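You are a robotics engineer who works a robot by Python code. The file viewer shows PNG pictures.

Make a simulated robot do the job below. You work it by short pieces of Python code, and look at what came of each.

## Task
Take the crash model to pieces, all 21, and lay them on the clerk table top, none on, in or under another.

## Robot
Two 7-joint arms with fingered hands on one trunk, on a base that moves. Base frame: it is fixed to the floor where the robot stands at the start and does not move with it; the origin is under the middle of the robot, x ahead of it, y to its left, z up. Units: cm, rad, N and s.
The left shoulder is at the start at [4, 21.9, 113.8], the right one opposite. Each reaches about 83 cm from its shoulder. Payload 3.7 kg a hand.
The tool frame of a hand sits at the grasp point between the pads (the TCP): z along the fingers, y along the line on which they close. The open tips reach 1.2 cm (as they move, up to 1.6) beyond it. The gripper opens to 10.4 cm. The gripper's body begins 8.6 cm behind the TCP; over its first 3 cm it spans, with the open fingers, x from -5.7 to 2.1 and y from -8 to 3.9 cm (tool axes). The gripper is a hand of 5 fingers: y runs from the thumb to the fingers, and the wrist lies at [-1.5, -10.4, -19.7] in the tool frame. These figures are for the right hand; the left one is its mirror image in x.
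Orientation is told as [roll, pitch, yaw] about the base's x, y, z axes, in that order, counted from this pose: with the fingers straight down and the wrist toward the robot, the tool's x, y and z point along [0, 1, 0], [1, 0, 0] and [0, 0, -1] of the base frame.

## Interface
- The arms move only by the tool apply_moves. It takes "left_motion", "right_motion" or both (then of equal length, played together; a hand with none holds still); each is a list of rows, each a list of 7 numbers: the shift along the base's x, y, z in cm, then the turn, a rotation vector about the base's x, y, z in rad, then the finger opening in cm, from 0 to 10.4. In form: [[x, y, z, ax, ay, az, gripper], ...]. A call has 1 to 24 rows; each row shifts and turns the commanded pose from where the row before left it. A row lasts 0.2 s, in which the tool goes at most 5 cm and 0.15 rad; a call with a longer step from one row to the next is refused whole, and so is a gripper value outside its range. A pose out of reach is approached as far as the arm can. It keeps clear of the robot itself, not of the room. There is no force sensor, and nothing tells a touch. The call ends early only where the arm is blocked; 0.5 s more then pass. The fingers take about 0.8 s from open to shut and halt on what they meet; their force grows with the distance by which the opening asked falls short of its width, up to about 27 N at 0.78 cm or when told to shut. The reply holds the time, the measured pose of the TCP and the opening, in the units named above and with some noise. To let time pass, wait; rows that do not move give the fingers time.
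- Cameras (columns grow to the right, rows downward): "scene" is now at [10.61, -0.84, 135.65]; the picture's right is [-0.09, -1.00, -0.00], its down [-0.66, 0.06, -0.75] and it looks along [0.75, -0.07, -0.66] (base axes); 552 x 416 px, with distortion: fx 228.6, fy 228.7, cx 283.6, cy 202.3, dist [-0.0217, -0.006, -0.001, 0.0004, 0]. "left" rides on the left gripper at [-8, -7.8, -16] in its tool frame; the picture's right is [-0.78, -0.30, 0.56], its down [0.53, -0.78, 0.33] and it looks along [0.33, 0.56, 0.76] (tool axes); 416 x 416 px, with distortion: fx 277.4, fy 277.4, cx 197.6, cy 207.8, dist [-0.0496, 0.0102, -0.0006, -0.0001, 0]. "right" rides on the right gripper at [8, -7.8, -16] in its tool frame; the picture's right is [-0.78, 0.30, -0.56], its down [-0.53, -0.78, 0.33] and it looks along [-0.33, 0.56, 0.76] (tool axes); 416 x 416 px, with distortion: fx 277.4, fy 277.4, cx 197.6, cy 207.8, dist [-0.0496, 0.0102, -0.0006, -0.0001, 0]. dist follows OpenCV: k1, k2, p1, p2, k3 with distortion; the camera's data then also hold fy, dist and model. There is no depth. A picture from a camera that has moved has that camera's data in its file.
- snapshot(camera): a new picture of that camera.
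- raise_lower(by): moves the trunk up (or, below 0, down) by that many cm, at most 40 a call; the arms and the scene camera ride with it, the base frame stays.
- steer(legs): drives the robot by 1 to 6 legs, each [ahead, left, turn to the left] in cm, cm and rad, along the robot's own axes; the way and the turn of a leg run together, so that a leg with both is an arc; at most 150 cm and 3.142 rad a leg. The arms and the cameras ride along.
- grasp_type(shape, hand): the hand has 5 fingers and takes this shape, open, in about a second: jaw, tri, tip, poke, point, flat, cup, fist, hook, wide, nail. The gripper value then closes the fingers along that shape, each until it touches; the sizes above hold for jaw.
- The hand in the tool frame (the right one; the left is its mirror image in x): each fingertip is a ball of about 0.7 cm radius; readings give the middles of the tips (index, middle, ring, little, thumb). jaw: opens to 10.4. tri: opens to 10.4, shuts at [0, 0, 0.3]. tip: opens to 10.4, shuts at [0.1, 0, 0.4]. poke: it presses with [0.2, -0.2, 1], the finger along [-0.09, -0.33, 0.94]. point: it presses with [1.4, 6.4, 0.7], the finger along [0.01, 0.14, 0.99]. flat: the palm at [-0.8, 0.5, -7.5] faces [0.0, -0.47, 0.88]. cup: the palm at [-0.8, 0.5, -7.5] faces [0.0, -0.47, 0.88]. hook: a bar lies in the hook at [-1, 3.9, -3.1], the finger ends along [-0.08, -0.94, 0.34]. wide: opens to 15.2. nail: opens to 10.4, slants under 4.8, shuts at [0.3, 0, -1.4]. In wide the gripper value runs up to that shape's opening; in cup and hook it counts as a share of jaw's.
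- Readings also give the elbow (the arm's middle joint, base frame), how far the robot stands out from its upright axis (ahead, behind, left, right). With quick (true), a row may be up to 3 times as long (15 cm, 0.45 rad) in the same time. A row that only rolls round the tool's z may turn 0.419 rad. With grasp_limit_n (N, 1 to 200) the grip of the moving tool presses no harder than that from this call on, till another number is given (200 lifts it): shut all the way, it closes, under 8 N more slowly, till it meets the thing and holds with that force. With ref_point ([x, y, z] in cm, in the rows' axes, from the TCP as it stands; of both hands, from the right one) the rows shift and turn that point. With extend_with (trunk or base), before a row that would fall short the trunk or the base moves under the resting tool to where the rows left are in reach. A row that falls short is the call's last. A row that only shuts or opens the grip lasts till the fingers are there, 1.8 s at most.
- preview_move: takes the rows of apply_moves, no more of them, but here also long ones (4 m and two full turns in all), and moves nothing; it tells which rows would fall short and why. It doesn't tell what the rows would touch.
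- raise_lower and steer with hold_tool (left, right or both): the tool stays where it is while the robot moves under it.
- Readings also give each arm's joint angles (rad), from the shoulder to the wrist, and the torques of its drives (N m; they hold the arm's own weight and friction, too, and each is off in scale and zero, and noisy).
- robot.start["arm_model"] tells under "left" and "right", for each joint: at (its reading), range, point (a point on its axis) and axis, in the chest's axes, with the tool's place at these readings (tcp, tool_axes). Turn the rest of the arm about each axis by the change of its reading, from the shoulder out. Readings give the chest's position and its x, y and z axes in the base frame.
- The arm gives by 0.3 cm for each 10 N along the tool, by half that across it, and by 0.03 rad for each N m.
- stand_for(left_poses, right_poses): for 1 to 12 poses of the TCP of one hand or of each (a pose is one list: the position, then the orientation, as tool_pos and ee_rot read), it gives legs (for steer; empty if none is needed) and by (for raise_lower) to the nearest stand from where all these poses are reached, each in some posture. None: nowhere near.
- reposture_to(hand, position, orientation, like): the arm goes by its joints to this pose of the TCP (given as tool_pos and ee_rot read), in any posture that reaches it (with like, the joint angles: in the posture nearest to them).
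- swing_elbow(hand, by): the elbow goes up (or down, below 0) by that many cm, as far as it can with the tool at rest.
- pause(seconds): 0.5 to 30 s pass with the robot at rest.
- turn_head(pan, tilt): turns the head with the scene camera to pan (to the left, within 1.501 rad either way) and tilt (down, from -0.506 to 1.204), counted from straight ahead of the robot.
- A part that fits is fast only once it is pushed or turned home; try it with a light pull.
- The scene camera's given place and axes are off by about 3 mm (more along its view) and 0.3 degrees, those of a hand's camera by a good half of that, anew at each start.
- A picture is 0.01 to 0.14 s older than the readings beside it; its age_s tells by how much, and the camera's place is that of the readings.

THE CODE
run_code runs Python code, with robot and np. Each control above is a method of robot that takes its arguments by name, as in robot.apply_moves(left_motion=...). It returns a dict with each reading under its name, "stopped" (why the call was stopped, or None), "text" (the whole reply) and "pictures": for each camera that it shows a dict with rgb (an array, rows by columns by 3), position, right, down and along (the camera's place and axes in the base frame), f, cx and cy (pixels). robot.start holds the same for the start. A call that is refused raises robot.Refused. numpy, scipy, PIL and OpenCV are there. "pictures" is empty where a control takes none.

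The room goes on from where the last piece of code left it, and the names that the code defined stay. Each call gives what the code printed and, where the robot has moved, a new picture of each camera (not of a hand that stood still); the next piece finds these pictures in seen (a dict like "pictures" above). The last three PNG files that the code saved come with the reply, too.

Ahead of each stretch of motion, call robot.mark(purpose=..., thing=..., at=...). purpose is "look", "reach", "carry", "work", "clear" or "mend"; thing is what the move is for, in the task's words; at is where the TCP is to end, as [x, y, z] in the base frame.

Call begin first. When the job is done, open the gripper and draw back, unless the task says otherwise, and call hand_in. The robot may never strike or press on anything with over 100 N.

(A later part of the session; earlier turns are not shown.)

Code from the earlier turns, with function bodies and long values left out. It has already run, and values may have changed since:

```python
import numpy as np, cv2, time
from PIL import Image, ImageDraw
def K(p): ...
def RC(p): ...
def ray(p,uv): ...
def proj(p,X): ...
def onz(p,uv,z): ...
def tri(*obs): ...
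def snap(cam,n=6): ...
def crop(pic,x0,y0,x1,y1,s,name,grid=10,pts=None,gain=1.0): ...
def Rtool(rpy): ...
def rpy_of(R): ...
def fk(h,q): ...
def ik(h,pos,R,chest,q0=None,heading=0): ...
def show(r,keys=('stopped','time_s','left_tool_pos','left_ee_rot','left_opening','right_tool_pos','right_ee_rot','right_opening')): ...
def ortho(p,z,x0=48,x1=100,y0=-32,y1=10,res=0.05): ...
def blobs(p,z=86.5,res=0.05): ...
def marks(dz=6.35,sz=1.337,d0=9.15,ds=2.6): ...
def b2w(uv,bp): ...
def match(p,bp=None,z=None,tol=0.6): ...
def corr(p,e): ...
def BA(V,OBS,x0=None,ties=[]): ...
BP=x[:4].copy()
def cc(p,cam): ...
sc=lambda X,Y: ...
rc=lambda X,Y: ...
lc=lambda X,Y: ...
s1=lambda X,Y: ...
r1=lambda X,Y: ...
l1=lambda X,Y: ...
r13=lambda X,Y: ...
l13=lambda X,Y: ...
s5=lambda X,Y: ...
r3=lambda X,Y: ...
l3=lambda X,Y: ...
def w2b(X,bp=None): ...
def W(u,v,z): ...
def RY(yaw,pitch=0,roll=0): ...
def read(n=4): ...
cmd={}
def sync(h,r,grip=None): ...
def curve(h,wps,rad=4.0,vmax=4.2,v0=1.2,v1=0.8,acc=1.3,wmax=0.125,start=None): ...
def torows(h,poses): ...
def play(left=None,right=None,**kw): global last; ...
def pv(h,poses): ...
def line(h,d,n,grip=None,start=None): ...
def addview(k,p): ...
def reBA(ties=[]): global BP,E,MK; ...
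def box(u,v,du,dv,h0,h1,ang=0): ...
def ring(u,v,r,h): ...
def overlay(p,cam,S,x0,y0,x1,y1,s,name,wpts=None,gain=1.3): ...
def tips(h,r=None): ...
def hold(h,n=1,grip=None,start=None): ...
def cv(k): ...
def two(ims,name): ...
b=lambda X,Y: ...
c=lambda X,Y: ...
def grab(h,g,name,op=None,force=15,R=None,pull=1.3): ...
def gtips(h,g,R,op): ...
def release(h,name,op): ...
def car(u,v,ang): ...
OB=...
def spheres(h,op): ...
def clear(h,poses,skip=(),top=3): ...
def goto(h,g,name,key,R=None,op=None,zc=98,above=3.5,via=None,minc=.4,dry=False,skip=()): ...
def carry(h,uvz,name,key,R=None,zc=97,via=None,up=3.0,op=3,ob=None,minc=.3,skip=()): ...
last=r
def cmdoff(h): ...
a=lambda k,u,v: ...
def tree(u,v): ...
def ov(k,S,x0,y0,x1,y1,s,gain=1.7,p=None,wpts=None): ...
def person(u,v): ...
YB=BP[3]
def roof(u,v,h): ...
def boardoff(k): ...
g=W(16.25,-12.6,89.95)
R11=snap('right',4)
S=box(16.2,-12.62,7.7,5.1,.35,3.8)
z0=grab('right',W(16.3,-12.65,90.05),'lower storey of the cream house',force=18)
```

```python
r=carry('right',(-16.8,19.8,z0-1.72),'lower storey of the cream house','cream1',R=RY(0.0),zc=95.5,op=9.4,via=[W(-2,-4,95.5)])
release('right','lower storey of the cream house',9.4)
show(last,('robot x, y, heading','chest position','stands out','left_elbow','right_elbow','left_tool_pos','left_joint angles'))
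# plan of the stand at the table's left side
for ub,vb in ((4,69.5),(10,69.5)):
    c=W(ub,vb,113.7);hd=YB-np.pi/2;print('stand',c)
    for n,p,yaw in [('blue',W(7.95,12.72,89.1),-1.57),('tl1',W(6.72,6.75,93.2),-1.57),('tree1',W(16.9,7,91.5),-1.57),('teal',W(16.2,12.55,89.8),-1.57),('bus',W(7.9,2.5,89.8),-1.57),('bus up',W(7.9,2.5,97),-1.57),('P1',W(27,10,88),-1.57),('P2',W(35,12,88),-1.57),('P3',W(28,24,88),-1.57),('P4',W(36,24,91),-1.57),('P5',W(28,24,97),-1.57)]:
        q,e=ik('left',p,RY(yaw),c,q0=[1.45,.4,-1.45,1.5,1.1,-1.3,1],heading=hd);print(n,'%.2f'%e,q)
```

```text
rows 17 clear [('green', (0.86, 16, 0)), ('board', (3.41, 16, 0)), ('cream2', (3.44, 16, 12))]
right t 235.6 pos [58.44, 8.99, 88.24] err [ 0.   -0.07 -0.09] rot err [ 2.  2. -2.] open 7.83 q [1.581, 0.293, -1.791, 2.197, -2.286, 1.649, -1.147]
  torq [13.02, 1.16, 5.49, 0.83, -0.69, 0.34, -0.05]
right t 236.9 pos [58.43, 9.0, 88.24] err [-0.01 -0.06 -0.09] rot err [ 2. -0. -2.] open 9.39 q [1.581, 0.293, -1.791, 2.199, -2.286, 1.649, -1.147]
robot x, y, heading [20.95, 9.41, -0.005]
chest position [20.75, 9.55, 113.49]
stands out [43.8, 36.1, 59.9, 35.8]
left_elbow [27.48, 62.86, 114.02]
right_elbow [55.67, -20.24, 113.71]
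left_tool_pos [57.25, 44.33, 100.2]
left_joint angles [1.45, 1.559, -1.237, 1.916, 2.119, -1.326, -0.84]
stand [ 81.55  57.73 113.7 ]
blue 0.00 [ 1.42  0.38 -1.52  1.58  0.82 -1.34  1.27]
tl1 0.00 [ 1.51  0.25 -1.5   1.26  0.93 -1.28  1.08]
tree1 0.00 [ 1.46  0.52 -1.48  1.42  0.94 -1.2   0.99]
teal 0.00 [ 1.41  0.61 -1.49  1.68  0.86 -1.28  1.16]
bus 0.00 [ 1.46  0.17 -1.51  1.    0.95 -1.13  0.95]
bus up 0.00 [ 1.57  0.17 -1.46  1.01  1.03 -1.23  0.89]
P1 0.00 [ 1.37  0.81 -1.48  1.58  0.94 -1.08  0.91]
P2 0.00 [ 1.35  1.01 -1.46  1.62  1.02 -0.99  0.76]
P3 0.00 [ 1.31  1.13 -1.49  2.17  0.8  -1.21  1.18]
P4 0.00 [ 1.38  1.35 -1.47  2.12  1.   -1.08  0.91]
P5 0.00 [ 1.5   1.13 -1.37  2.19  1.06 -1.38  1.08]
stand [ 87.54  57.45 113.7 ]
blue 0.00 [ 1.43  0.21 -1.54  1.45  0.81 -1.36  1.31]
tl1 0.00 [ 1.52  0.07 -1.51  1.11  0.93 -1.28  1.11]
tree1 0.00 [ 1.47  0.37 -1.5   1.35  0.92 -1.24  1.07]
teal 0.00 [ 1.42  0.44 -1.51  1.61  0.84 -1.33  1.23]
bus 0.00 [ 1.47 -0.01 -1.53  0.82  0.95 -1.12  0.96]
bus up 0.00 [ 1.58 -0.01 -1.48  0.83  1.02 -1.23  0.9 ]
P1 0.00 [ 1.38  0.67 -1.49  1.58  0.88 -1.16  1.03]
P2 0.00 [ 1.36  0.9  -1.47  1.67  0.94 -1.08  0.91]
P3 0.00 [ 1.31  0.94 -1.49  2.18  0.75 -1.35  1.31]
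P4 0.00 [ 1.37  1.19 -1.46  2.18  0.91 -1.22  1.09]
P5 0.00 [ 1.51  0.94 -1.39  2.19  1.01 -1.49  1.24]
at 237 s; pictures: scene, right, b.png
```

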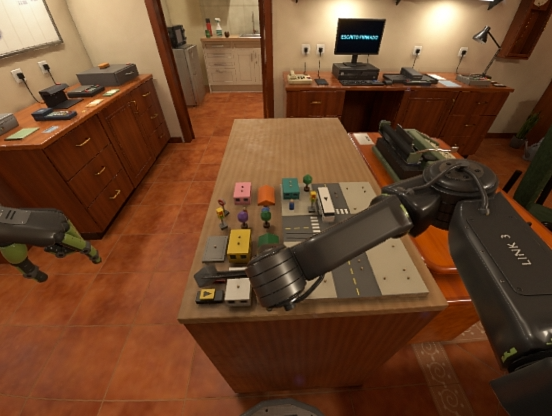

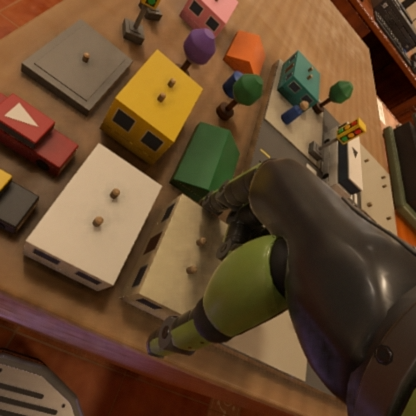

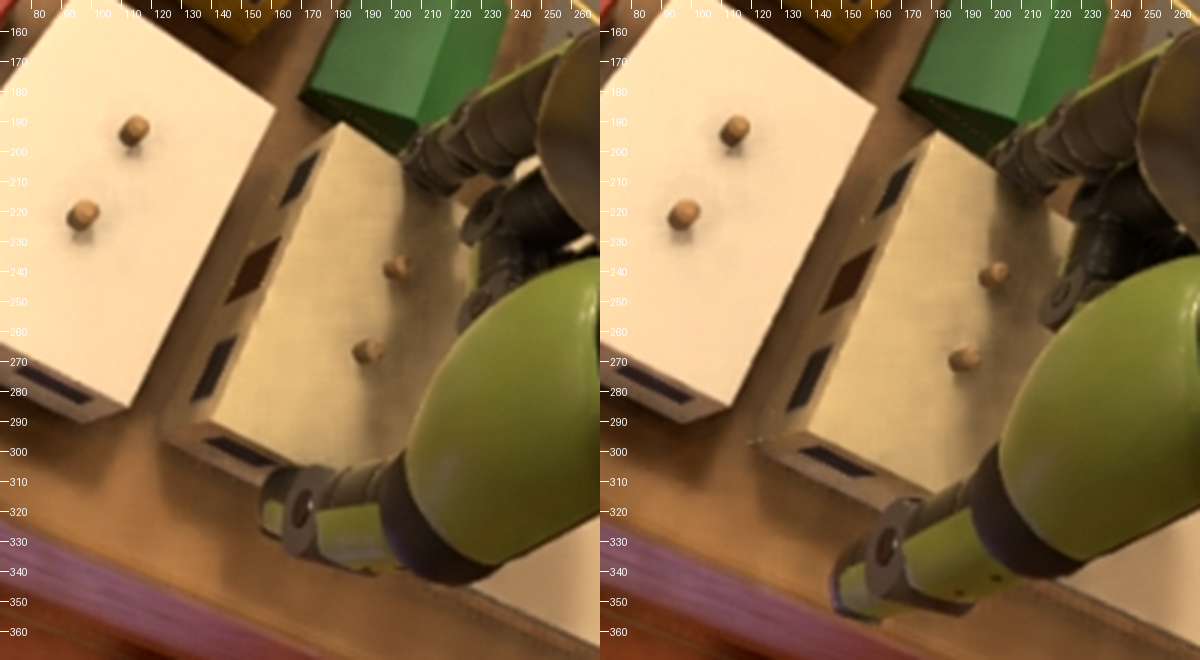

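```python
pk=np.array([60,-12,104.])
ps=curve('right',[(cmd['right'][0]+[0,0,8],None,None),(pk,RY(0.25),None)],rad=[4],v0=1.3)
print(pv('right',ps),clear('right',ps[1:]))
robot.mark(purpose='clear',thing='lower storey of the cream house',at=pk.tolist())
r=play(right=ps)
S8=snap('scene',8)
crop(S8,170,160,440,330,5,'a.png',gain=1.3)
robot.mark(purpose='look',thing='floor on the way round the clerk table',at=pk.tolist())
r=robot.turn_head(pan=1.45,tilt=0.8)
S9=snap('scene',4)
q=cc(S9,'S');im=crop(S9,0,0,552,416,2,None,gain=1.6,grid=0);d=ImageDraw.Draw(im)
for xg in range(-40,121,20):
    for yg in range(20,141,20):
        X=np.array([xg,yg,0.])
        if (X-q['position'])@q['along']>30:
            u,v=proj(q,X)[0]*2;d.ellipse([u-2,v-2,u+2,v+2],fill=(0,255,255));d.text((u+3,v),f'{xg},{yg}',fill=(255,255,255))
im.save('b.png')
```

```text
every row is in reach
right fingertips at the last pose, as now bent (base frame): [[64.9, -11.0, 103.4], [59.8, -12.9, 108.7], [59.8, -14.6, 109.6], [60.0, -15.8, 110.2], [54.6, -13.1, 103.6]] [('cream1', (3.18, 0, 0)), ('green', (4.75, 0, 0)), ('cream2', (5.1, 0, 10))]
right t 239.9 pos [60.11, -11.93, 103.94] err [ 0.11  0.07 -0.06] rot err [ 6.  1. -0.] open 9.27 q [1.829, 1.197, -1.436, 2.34, -1.766, 1.395, -2.168]
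at 242 s; pictures: scene, right, a.png, b.png
```

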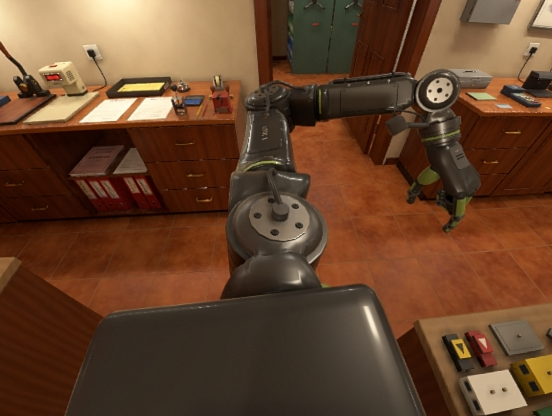

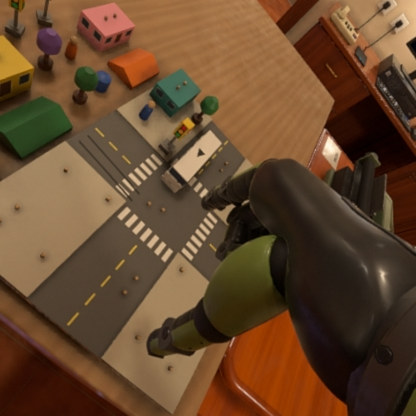

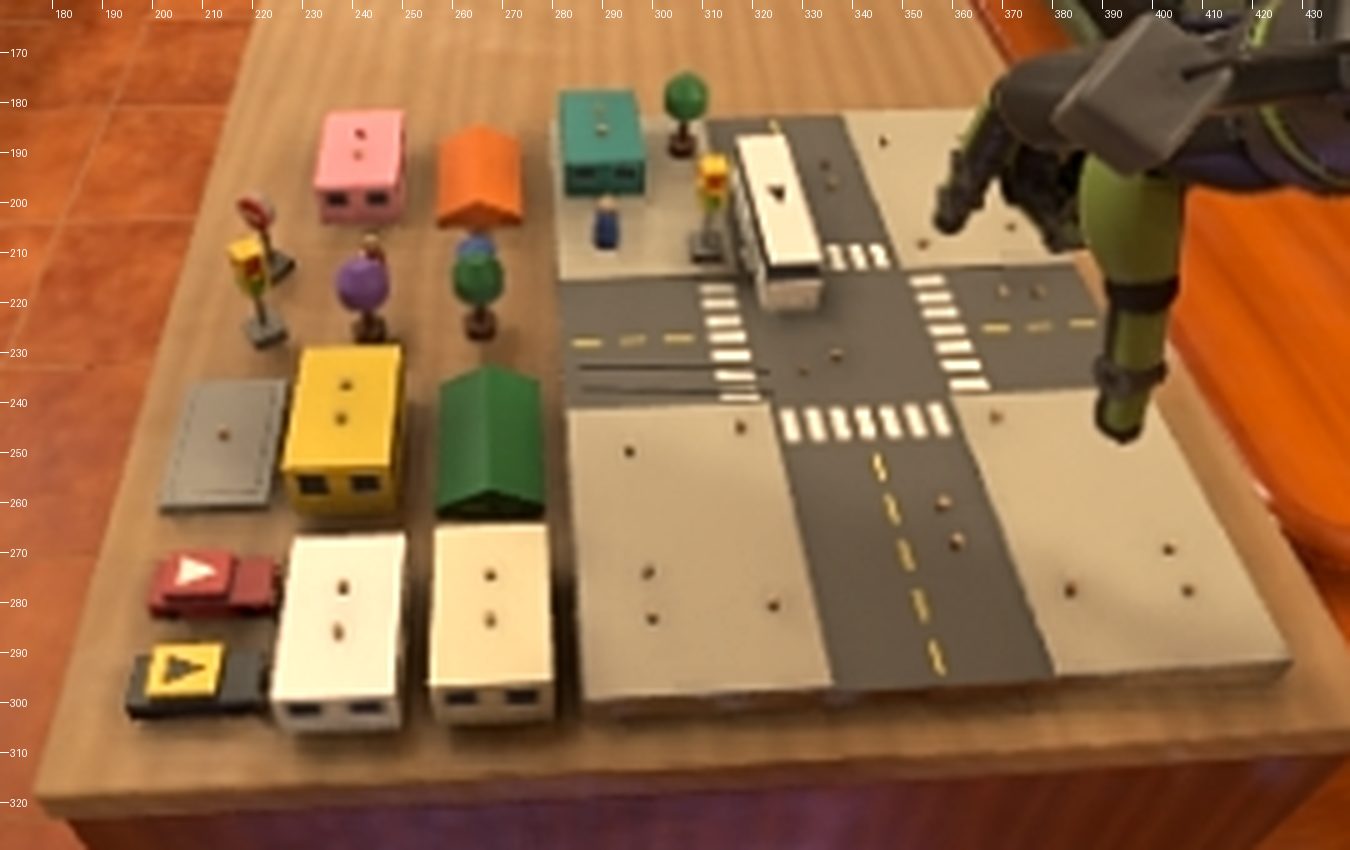

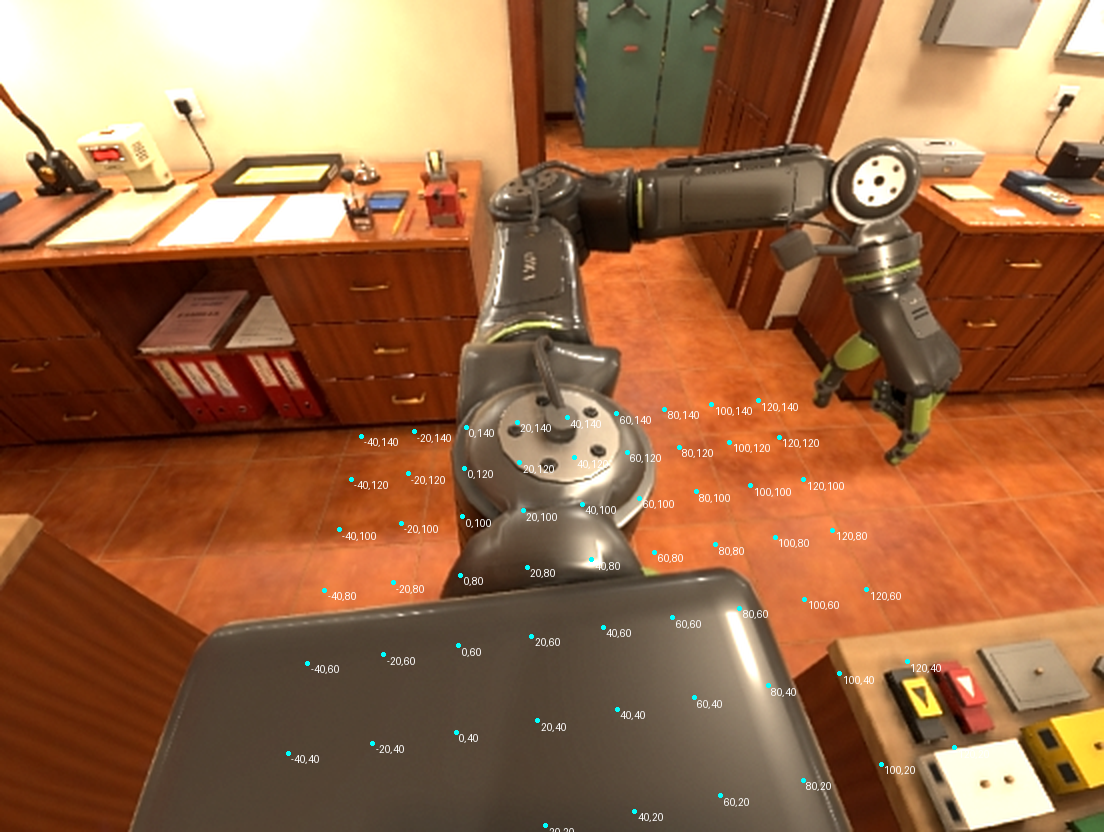

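```python
robot.mark(purpose='reach',thing='last five pieces of the crash model',at=W(7.95,12.72,89.1).tolist())
r=robot.turn_head(pan=0.1,tilt=0.8)
r=robot.steer(legs=[[0,20.9,0],[0,52,-1.615],[2.6,26,0]]);last=r
print(r['text'])
print(w2b([*r['chest position'][:2],0]))
S10=snap('scene',8);addview('S10',S10);print(boardoff('S10'))
crop(S10,150,130,480,340,4,'a.png',gain=1.3)
```

```text
time_s: 251.6
left_tool_pos: [114.61, 20.78, 100.02]
left_ee_rot: [0.0, -0.004, -2.816]
left_opening: 7.2
left_shape: tip
left_fingertips: [[0.02, 4.22, 0.41], [0.89, -0.3, -4.69], [2.5, -0.68, -5.61], [3.76, -0.65, -6.24], [0.01, -4.29, 0.35]]
left_joint angles: [1.45, 1.56, -1.237, 1.915, 2.121, -1.326, -0.845]
left_joint torques: [6.7, 1.49, 6.13, -1.12, 0.51, 0.55, 0.01]
left_elbow: [134.83, 49.72, 114.21]
right_tool_pos: [58.37, 20.65, 103.93]
right_ee_rot: [0.004, 0.0, -1.417]
right_opening: 9.27
right_shape: tip
right_fingertips: [[-0.04, 5.4, 0.38], [-0.79, -0.38, -4.71], [-2.52, -0.67, -5.56], [-3.6, -0.84, -6.17], [0.08, -5.53, 0.3]]
right_joint angles: [1.829, 1.194, -1.436, 2.339, -1.768, 1.395, -2.168]
right_joint torques: [8.6, -1.41, 5.53, -1.38, -0.62, -0.38, -0.08]
right_elbow: [30.11, 44.57, 117.34]
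trunk travel left (down, up): [-37.3, 9.9]
robot x, y, heading: [81.45, 58.98, -1.622]
stands out: [45.8, 36.1, 59.8, 57.0]
chest position: [81.68, 58.93, 113.54]
chest axes: [[-0.0521, -0.9986, -0.0008], [0.9986, -0.0521, -0.0013], [0.0013, -0.0009, 1.0]]
head pan, tilt: [0.099, 0.799]
cut short: leg 2
[  4.08  70.71 -86.68]
S10 22
(array([0.1 , 0.11]), 22)
at 252 s; pictures: scene, right, left, a.png
```

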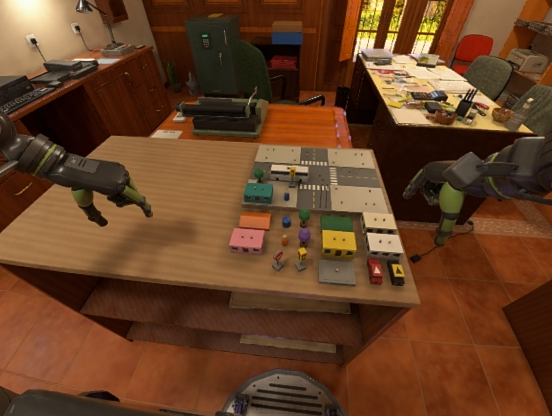

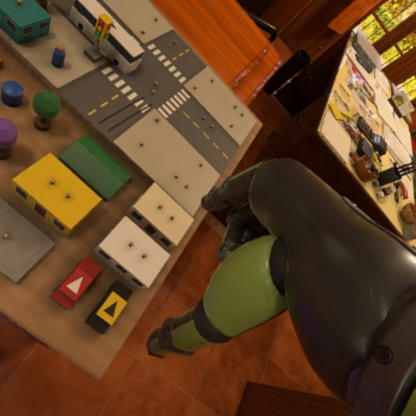

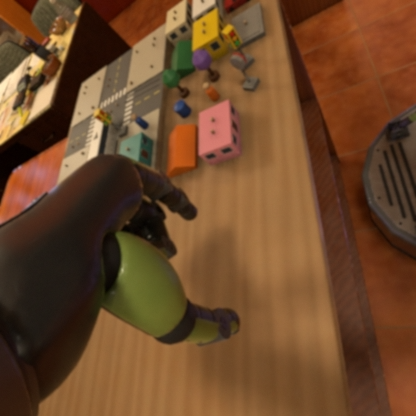

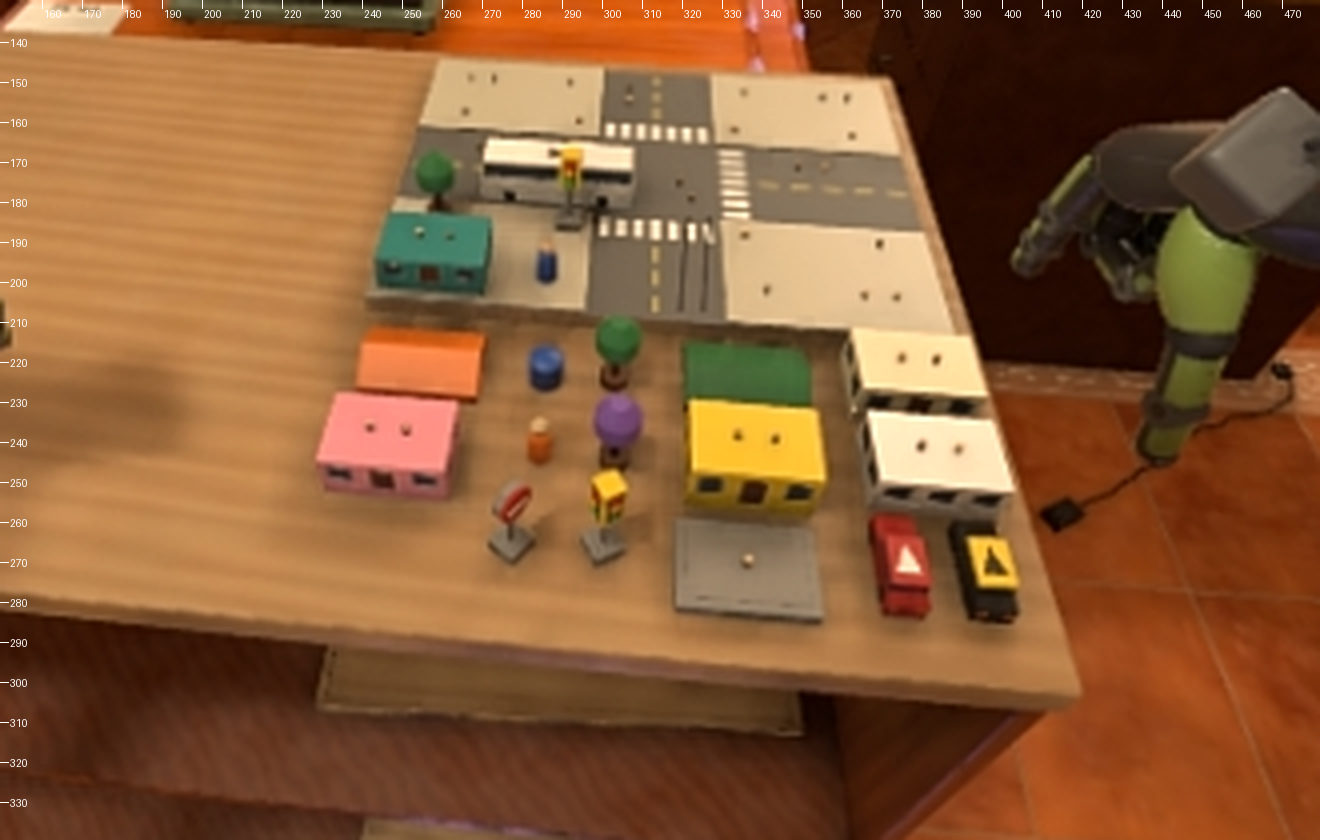

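```python
print(r['stopped'],{k:v for k,v in r.items() if 'cut' in k})
sync('left',r);sync('right',r)
for h in ('left','right'):
    o=cmdoff(h).mean(0);print(h,o);cmd[h][0]=cmd[h][0]+o
L9=snap('left',4)
S=[]
for k in ('teal','bus','tl1','tree1','blue'):
    u,v,du,dv,zt,a=OB[k];S+=box(u,v,du,dv,.3,zt-BP[2],a)
overlay(S10,'S',S,235,155,320,210,12,'b.png')
g=W(6.75,6.77,93.2)
r=goto('left',g,'traffic light','tl1',R=RY(-np.pi/2),op=3.6,zc=99,above=3.4)
L10=snap('left',4);addview('L10',L10);print(boardoff('L10'))
S=box(6.75,6.77,1.35,1.35,4.3,7.3)+box(6.75,6.77,2,2,.35,1.0)+box(7.9,2.52,11.9,3.1,.4,3.9)+person(7.95,12.72)
overlay(L10,'L',S,130,150,350,400,4,'c.png',wpts=gtips('left',g,cmd['left'][1],1.35),gain=1.4)
```

```text
None {'cut short': 'leg 2'}
left [0.04 0.09 0.09]
right [-0.14  0.08 -0.04]
rows 14 clear [('bus', (1.51, 16, 0)), ('blue', (2.44, 16, 10)), ('teal', (5.22, 16, 10))]
left t 255.4 pos [81.33, -5.01, 96.64] err [-0.02  0.05  0.04] rot err [ 1. -1.  2.] open 3.29 q [1.578, 0.244, -1.464, 1.218, 0.997, -1.316, 1.021]
L10 30
(array([0.04, 0.07]), 30)
at 255 s; pictures: scene, left, b.png, c.png
```

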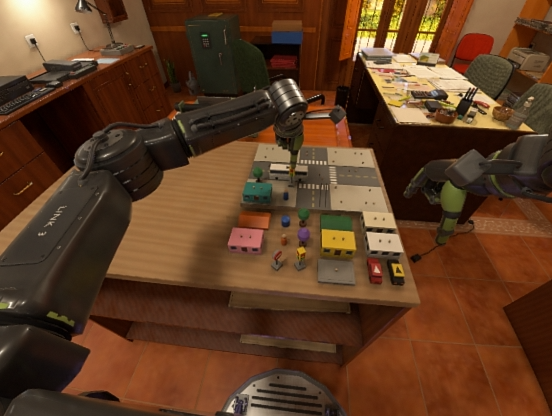

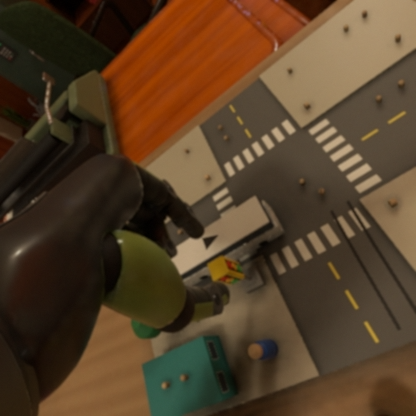

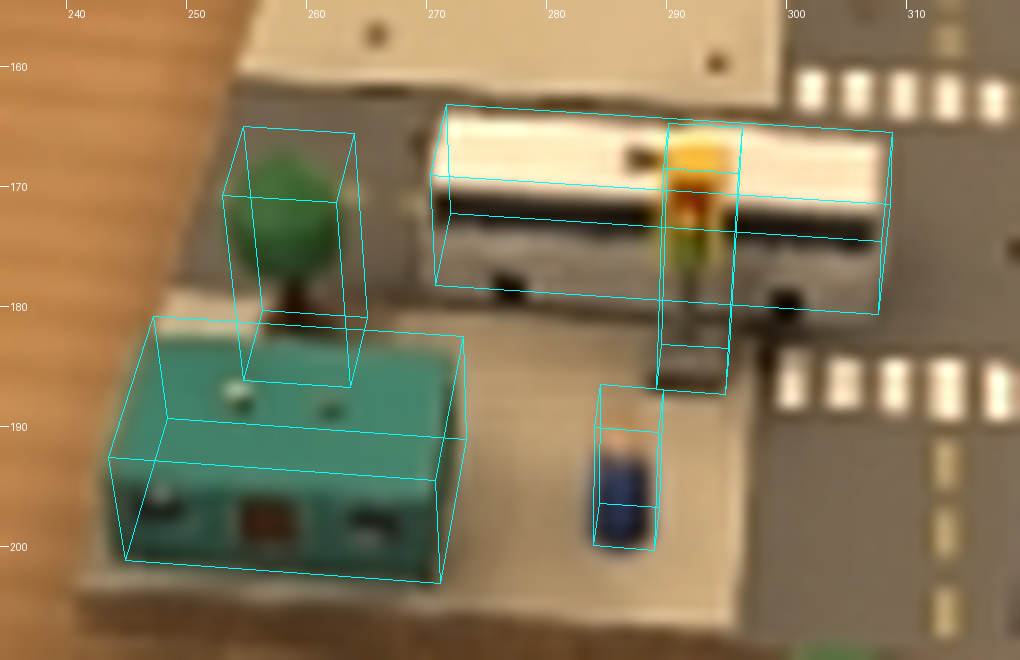

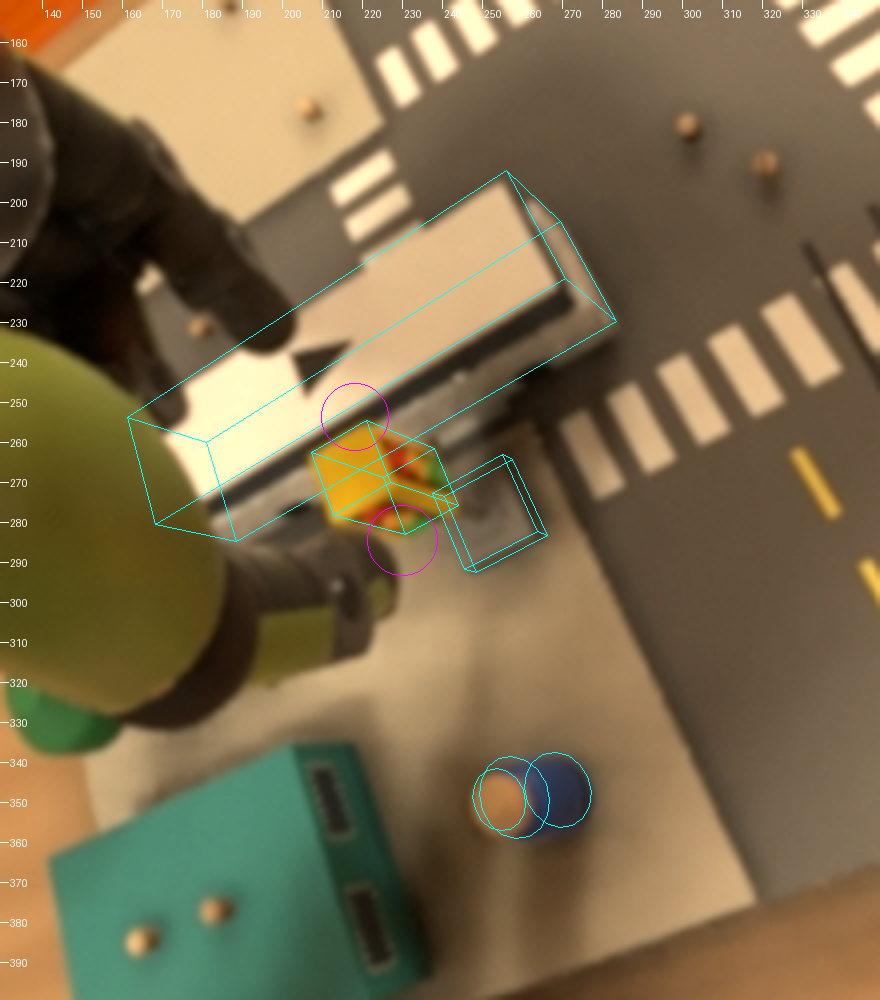

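```python
z0=grab('left',W(6.8,6.8,93.2),'traffic light',force=12)
```

```text
left t 256.3 pos [81.3, -4.96, 93.08] err [-0.1   0.07 -0.12] rot err [ 3. -1.  2.] open 3.32 q [1.522, 0.251, -1.503, 1.229, 0.955, -1.26, 1.058]
left t 257.6 pos [81.33, -4.97, 93.09] err [-0.07  0.06 -0.11] rot err [ 3. -1.  2.] open 0.83 q [1.522, 0.251, -1.503, 1.229, 0.953, -1.26, 1.058]
  tips [-0.08, 1.19, 0.45] [0.03, -1.29, 0.31] [18.76, -0.39, 5.9, -0.38, -0.63, 0.47, 0.0]
left t 258.7 pos [81.41, -4.94, 94.47] err [ 0.01  0.09 -0.03] rot err [ 3. -1.  2.] open 0.86 q [1.539, 0.251, -1.489, 1.229, 0.967, -1.279, 1.045]
  tips [-0.21, 1.18, 0.43] [-0.08, -1.32, 0.35] [19.16, -0.63, 5.95, -0.43, -0.58, 0.45, -0.03]
at 259 s; pictures: scene, left, a.png
```

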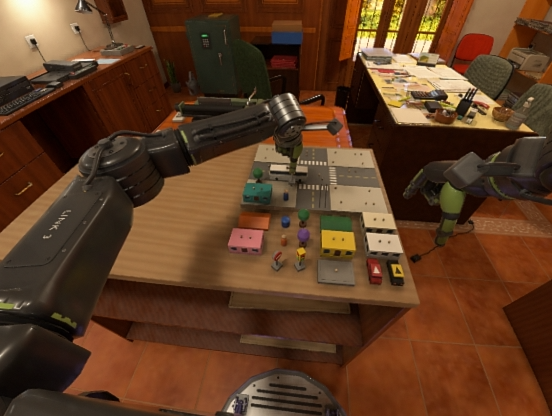

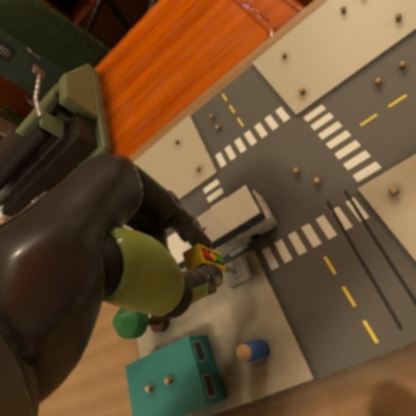

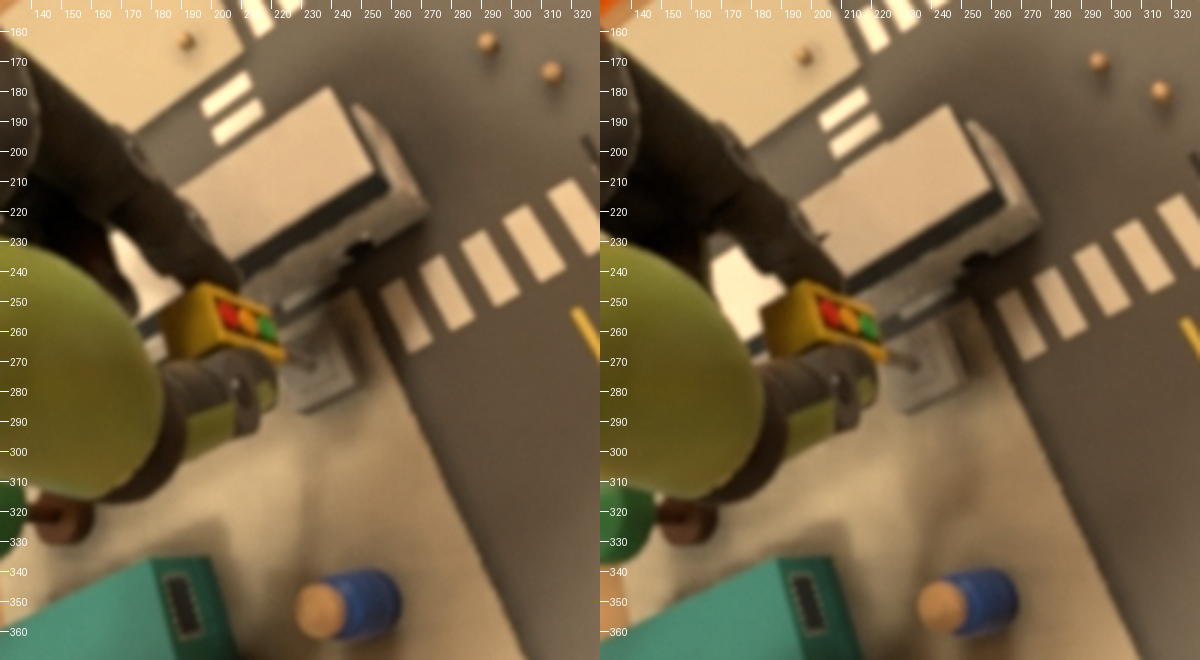

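```python
r=carry('left',(35.5,5,z0-1.72),'traffic light','tl1',R=RY(-np.pi/2),zc=101,op=3.2)
release('left','traffic light',3.2)
g=W(16.95,7.0,91.6)
for yaw in (-1.57,-2.2,-2.45,-2.65):
    try: goto('left',g,'green tree','tree1',R=RY(yaw),op=4.8,zc=97,above=3.8,dry=True)
    except RuntimeError as e: print(yaw,e)
```

```text
rows 13 clear [('bus', (4.96, 0, 0)), ('blue', (5.35, 0, 10)), ('tree1', (7.01, 3, 10))]
left t 262.4 pos [109.88, -8.15, 91.23] err [-0.11  0.03 -0.14] rot err [3. 1. 2.] open 0.84 q [1.433, 0.801, -1.408, 1.223, 1.166, -1.014, 0.499]
  torq [16.88, 0.62, 6.02, -0.06, -0.38, 0.76, 0.05]
left t 263.9 pos [109.88, -8.14, 91.21] err [-0.11  0.04 -0.16] rot err [3. 1. 2.] open 3.25 q [1.433, 0.799, -1.408, 1.222, 1.166, -1.012, 0.497]
rows 9 clear [('teal', (0.2, 11, 10)), ('bus', (2.42, 11, 0)), ('tl1', (2.7, 0, 0))]
rows 10 clear [('teal', (0.25, 12, 10)), ('bus', (0.74, 12, 0)), ('tl1', (3.07, 0, 0))]
rows 12 clear [('teal', (0.51, 14, 10)), ('bus', (0.61, 14, 0)), ('tl1', (3.09, 0, 0))]
rows 14 clear [('teal', (0.89, 16, 10)), ('bus', (0.9, 16, 0)), ('tl1', (2.95, 0, 0))]
at 264 s; pictures: scene, left, b.png
```

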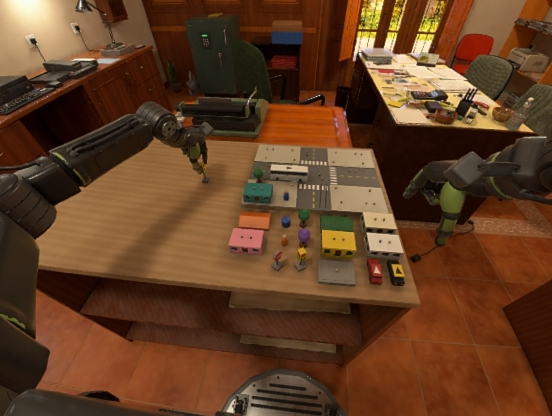

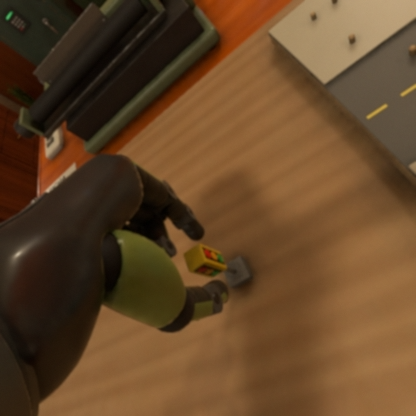

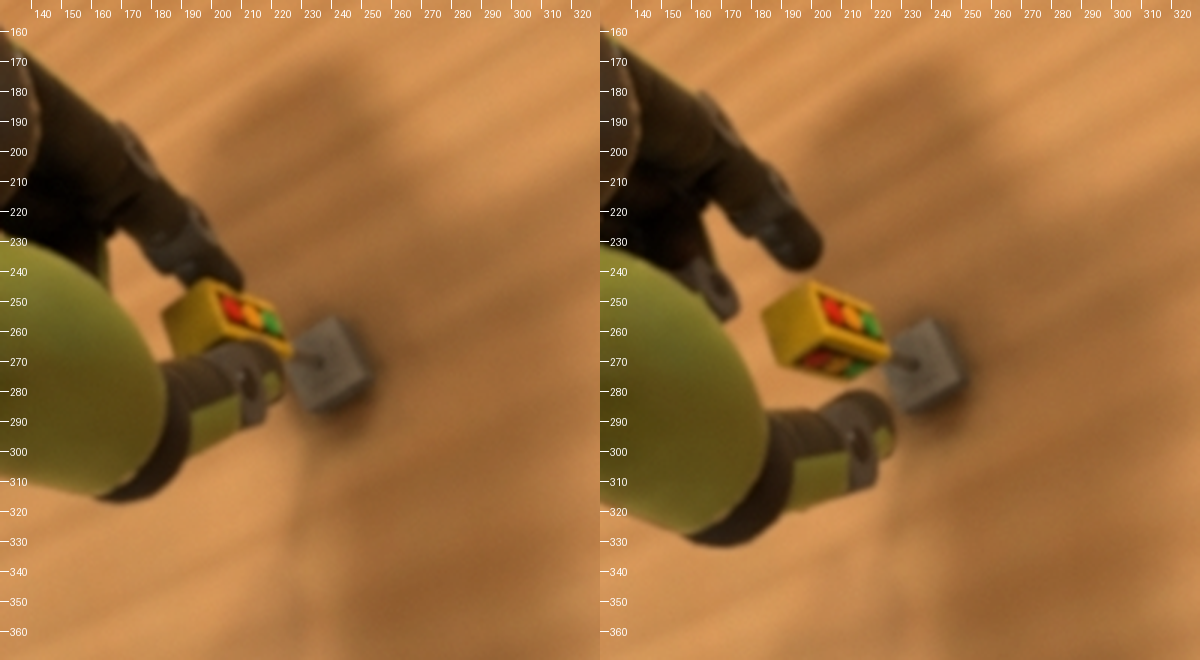

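```python
r=goto('left',g,'green tree','tree1',R=RY(-2.7),op=4.7,zc=97,above=3.8)
L11=snap('left',4)
overlay(L11,'L',tree(16.95,7.0)+box(16.15,12.55,7.7,5.1,.35,3.55),130,150,350,400,4,'c.png',wpts=gtips('left',g,cmd['left'][1],2.85),gain=1.4)
print(last['left_fingertips'])
```

```text
rows 14 clear [('teal', (1.03, 16, 10)), ('bus', (1.03, 16, 0)), ('tl1', (3.09, 0, 0))]
left t 267.7 pos [91.58, -5.44, 95.41] err [ 0.03 -0.13  0.01] rot err [ 3.  1. -0.] open 4.58 q [1.443, 0.443, -1.206, 0.916, 1.709, -1.246, -0.73]
[[-0.04, 3.0, 0.43], [0.81, -0.33, -4.89], [2.47, -0.69, -5.56], [3.6, -0.78, -6.15], [0.07, -3.07, 0.37]]
at 268 s; pictures: scene, left, c.png
```

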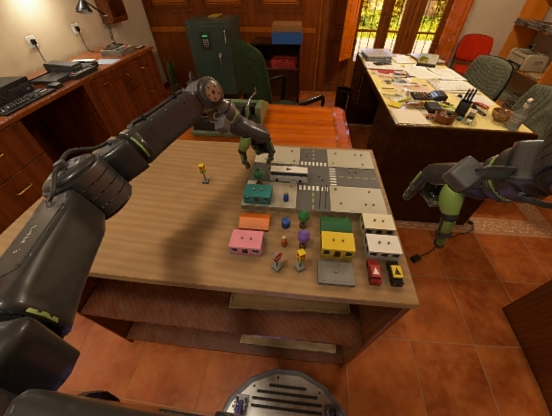

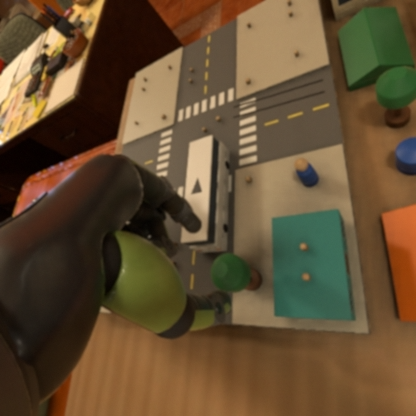

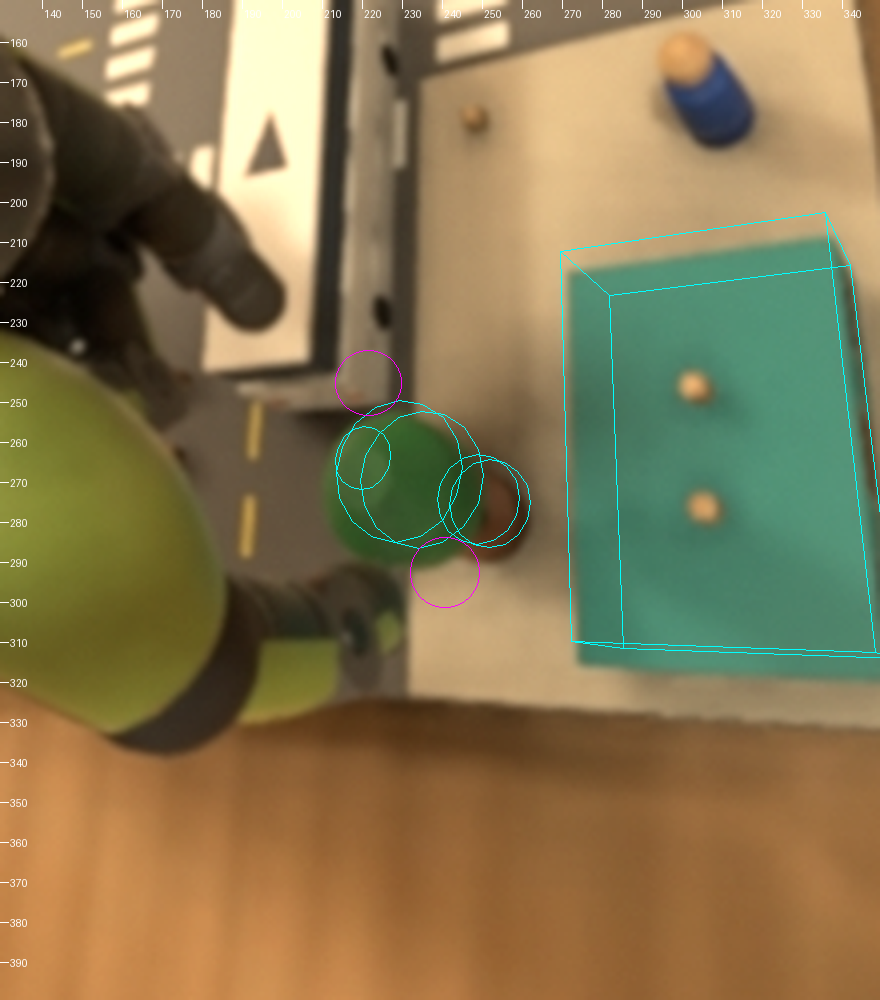

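```python
addview('L11',L11);print('L11',boardoff('L11'),L11['age_s'])
S11=snap('scene',6);addview('S11',S11);print('S11',boardoff('S11'))
q=cv('L11')
print('tcp from cam',L11['position']-cmd['left'][1]@np.array([-8,-7.8,-16]),cmd['left'][0])
for n,uv,h in [('teal c1',(272,216.5),3.55),('teal c2',(273,315.5),3.55),('peg1',(302,245.5),4),('peg2',(305,275.8),4),('crown',(228.3,271),4.9),('blue head',(300.5,163.5),3.55)]:
    print(n,w2b(onz(q,uv,BP[2]+h)))
for k,o in {'peg near':[(cv('L11'),(302,245.5)),(cv('L10'),(182.2,377)),(cv('L3'),(300.3,176))],'peg far':[(cv('L11'),(305,275.8)),(cv('L10'),(163.8,384.6)),(cv('L3'),(279,145))]}.items():
    X,e=tri(*o);print(k,w2b(X),e, [w2b(onz(p,uv,BP[2]+4.0))[:2] for p,uv in o])
```

```text
L11 31
L11 (array([ 0.33, -0.01]), 31) 0.081
S11 22
S11 (array([0.1 , 0.14]), 22)
tcp from cam [91.48 -5.49 95.38] [91.55 -5.31 95.4 ]
teal c1 [12.69 10.18  3.55]
teal c2 [20.39 10.05  3.55]
peg1 [15.44 12.54  4.  ]
peg2 [17.64 12.61  4.  ]
crown [17.26  6.96  4.9 ]
blue head [ 8.37 12.79  3.55]
peg near [15.31 12.52  3.54] [0.09 0.03 0.06] [array([15.44, 12.54]), array([14.95, 12.58]), array([15.03, 12.59])]
peg far [17.56 12.53  3.5 ] [0.04 0.03 0.04] [array([17.64, 12.61]), array([17.1 , 12.59]), array([17.21, 12.57])]
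at 268 s; pictures: none, as the robot has not moved
```

```python
z0=grab('left',W(17.15,7.05,91.6),'green tree',force=14)
```

```text
left t 268.7 pos [91.78, -5.41, 91.53] err [ 0.03 -0.14 -0.07] rot err [ 3.  1. -0.] open 4.58 q [1.375, 0.449, -1.201, 0.92, 1.689, -1.196, -0.761]
left t 270.4 pos [91.75, -5.41, 91.56] err [-0.   -0.14 -0.04] rot err [ 3.  1. -0.] open 2.49 q [1.375, 0.447, -1.203, 0.922, 1.689, -1.196, -0.761]
  tips [-0.05, 1.83, 0.43] [0.05, -1.95, 0.32] [19.23, 0.74, 5.22, 1.29, 0.44, 0.58, -0.01]
left t 271.5 pos [91.73, -5.29, 93.03] err [-0.02 -0.02  0.13] rot err [ 3.  1. -0.] open 2.47 q [1.393, 0.45, -1.196, 0.927, 1.689, -1.215, -0.749]
  tips [-0.05, 1.83, 0.43] [0.05, -1.95, 0.32] [19.45, -0.17, 5.26, 0.89, 0.42, 0.63, -0.05]
at 272 s; pictures: scene, left, a.png
```

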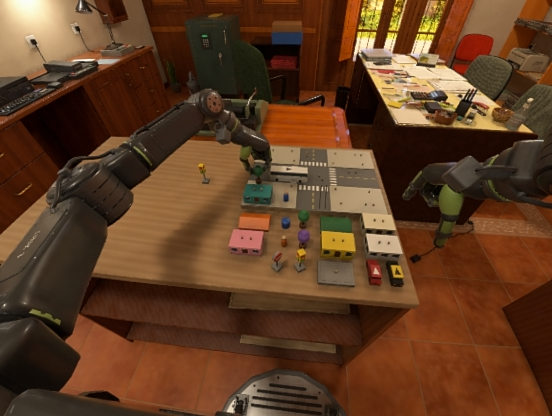

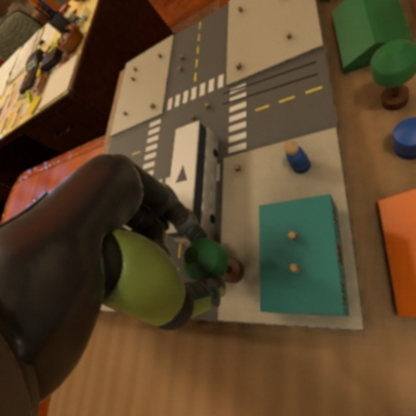

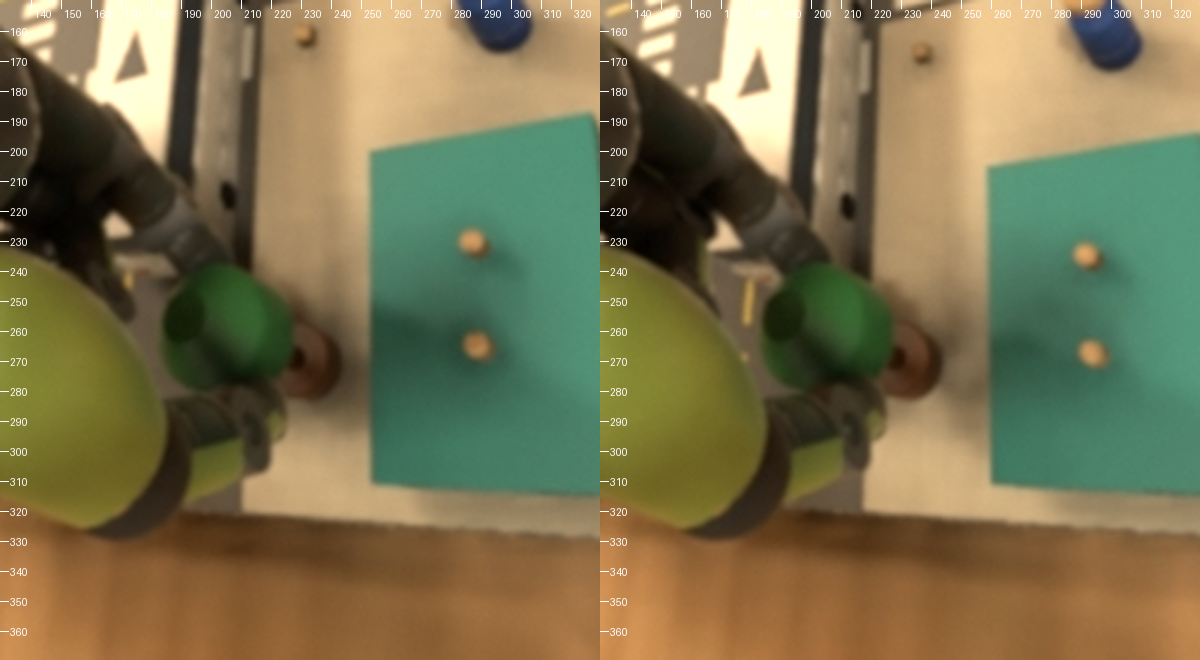

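```python
r=carry('left',(27,4.5,z0-1.66),'green tree','tree1',R=RY(-1.9),zc=96,op=4.5)
release('left','green tree',4.5)
g=W(8.03,12.76,89.1)
r=goto('left',g,'blue figure','blue',R=RY(-np.pi/2),op=3.4,zc=95.5,above=3.6)
L12=snap('left',4);addview('L12',L12);print(boardoff('L12'))
overlay(L12,'L',person(8.03,12.76)+box(16.15,12.55,7.7,5.1,.35,3.3),150,200,310,350,6,'c.png',wpts=gtips('left',g,cmd['left'][1],1.5),gain=1.4)
```

```text
rows 12 clear [('bus', (3.62, 0, 0)), ('tl1', (3.63, 11, 45)), ('teal', (3.81, 0, 10))]
left t 274.4 pos [101.51, -8.41, 89.81] err [ 0.04 -0.13 -0.09] rot err [-2. -0. -2.] open 2.47 q [1.435, 0.679, -1.442, 1.175, 1.332, -0.93, 0.202]
  torq [18.16, 0.92, 6.24, -0.08, -0.15, 0.77, 0.0]
left t 275.9 pos [101.51, -8.41, 89.84] err [ 0.04 -0.13 -0.06] rot err [-2. -0. -2.] open 4.49 q [1.436, 0.679, -1.442, 1.175, 1.333, -0.932, 0.202]
rows 10 clear [('teal', (1.82, 12, 39)), ('tree1', (2.28, 0, 0)), ('tree2', (3.46, 12, 17))]
left t 278.4 pos [83.03, 0.74, 92.72] err [ 0.12 -0.12  0.02] rot err [-5. -1. -0.] open 3.5 q [1.518, 0.393, -1.513, 1.567, 0.913, -1.368, 1.23]
L12 30
(array([0.18, 0.13]), 30)
at 278 s; pictures: scene, left, b.png, c.png
```

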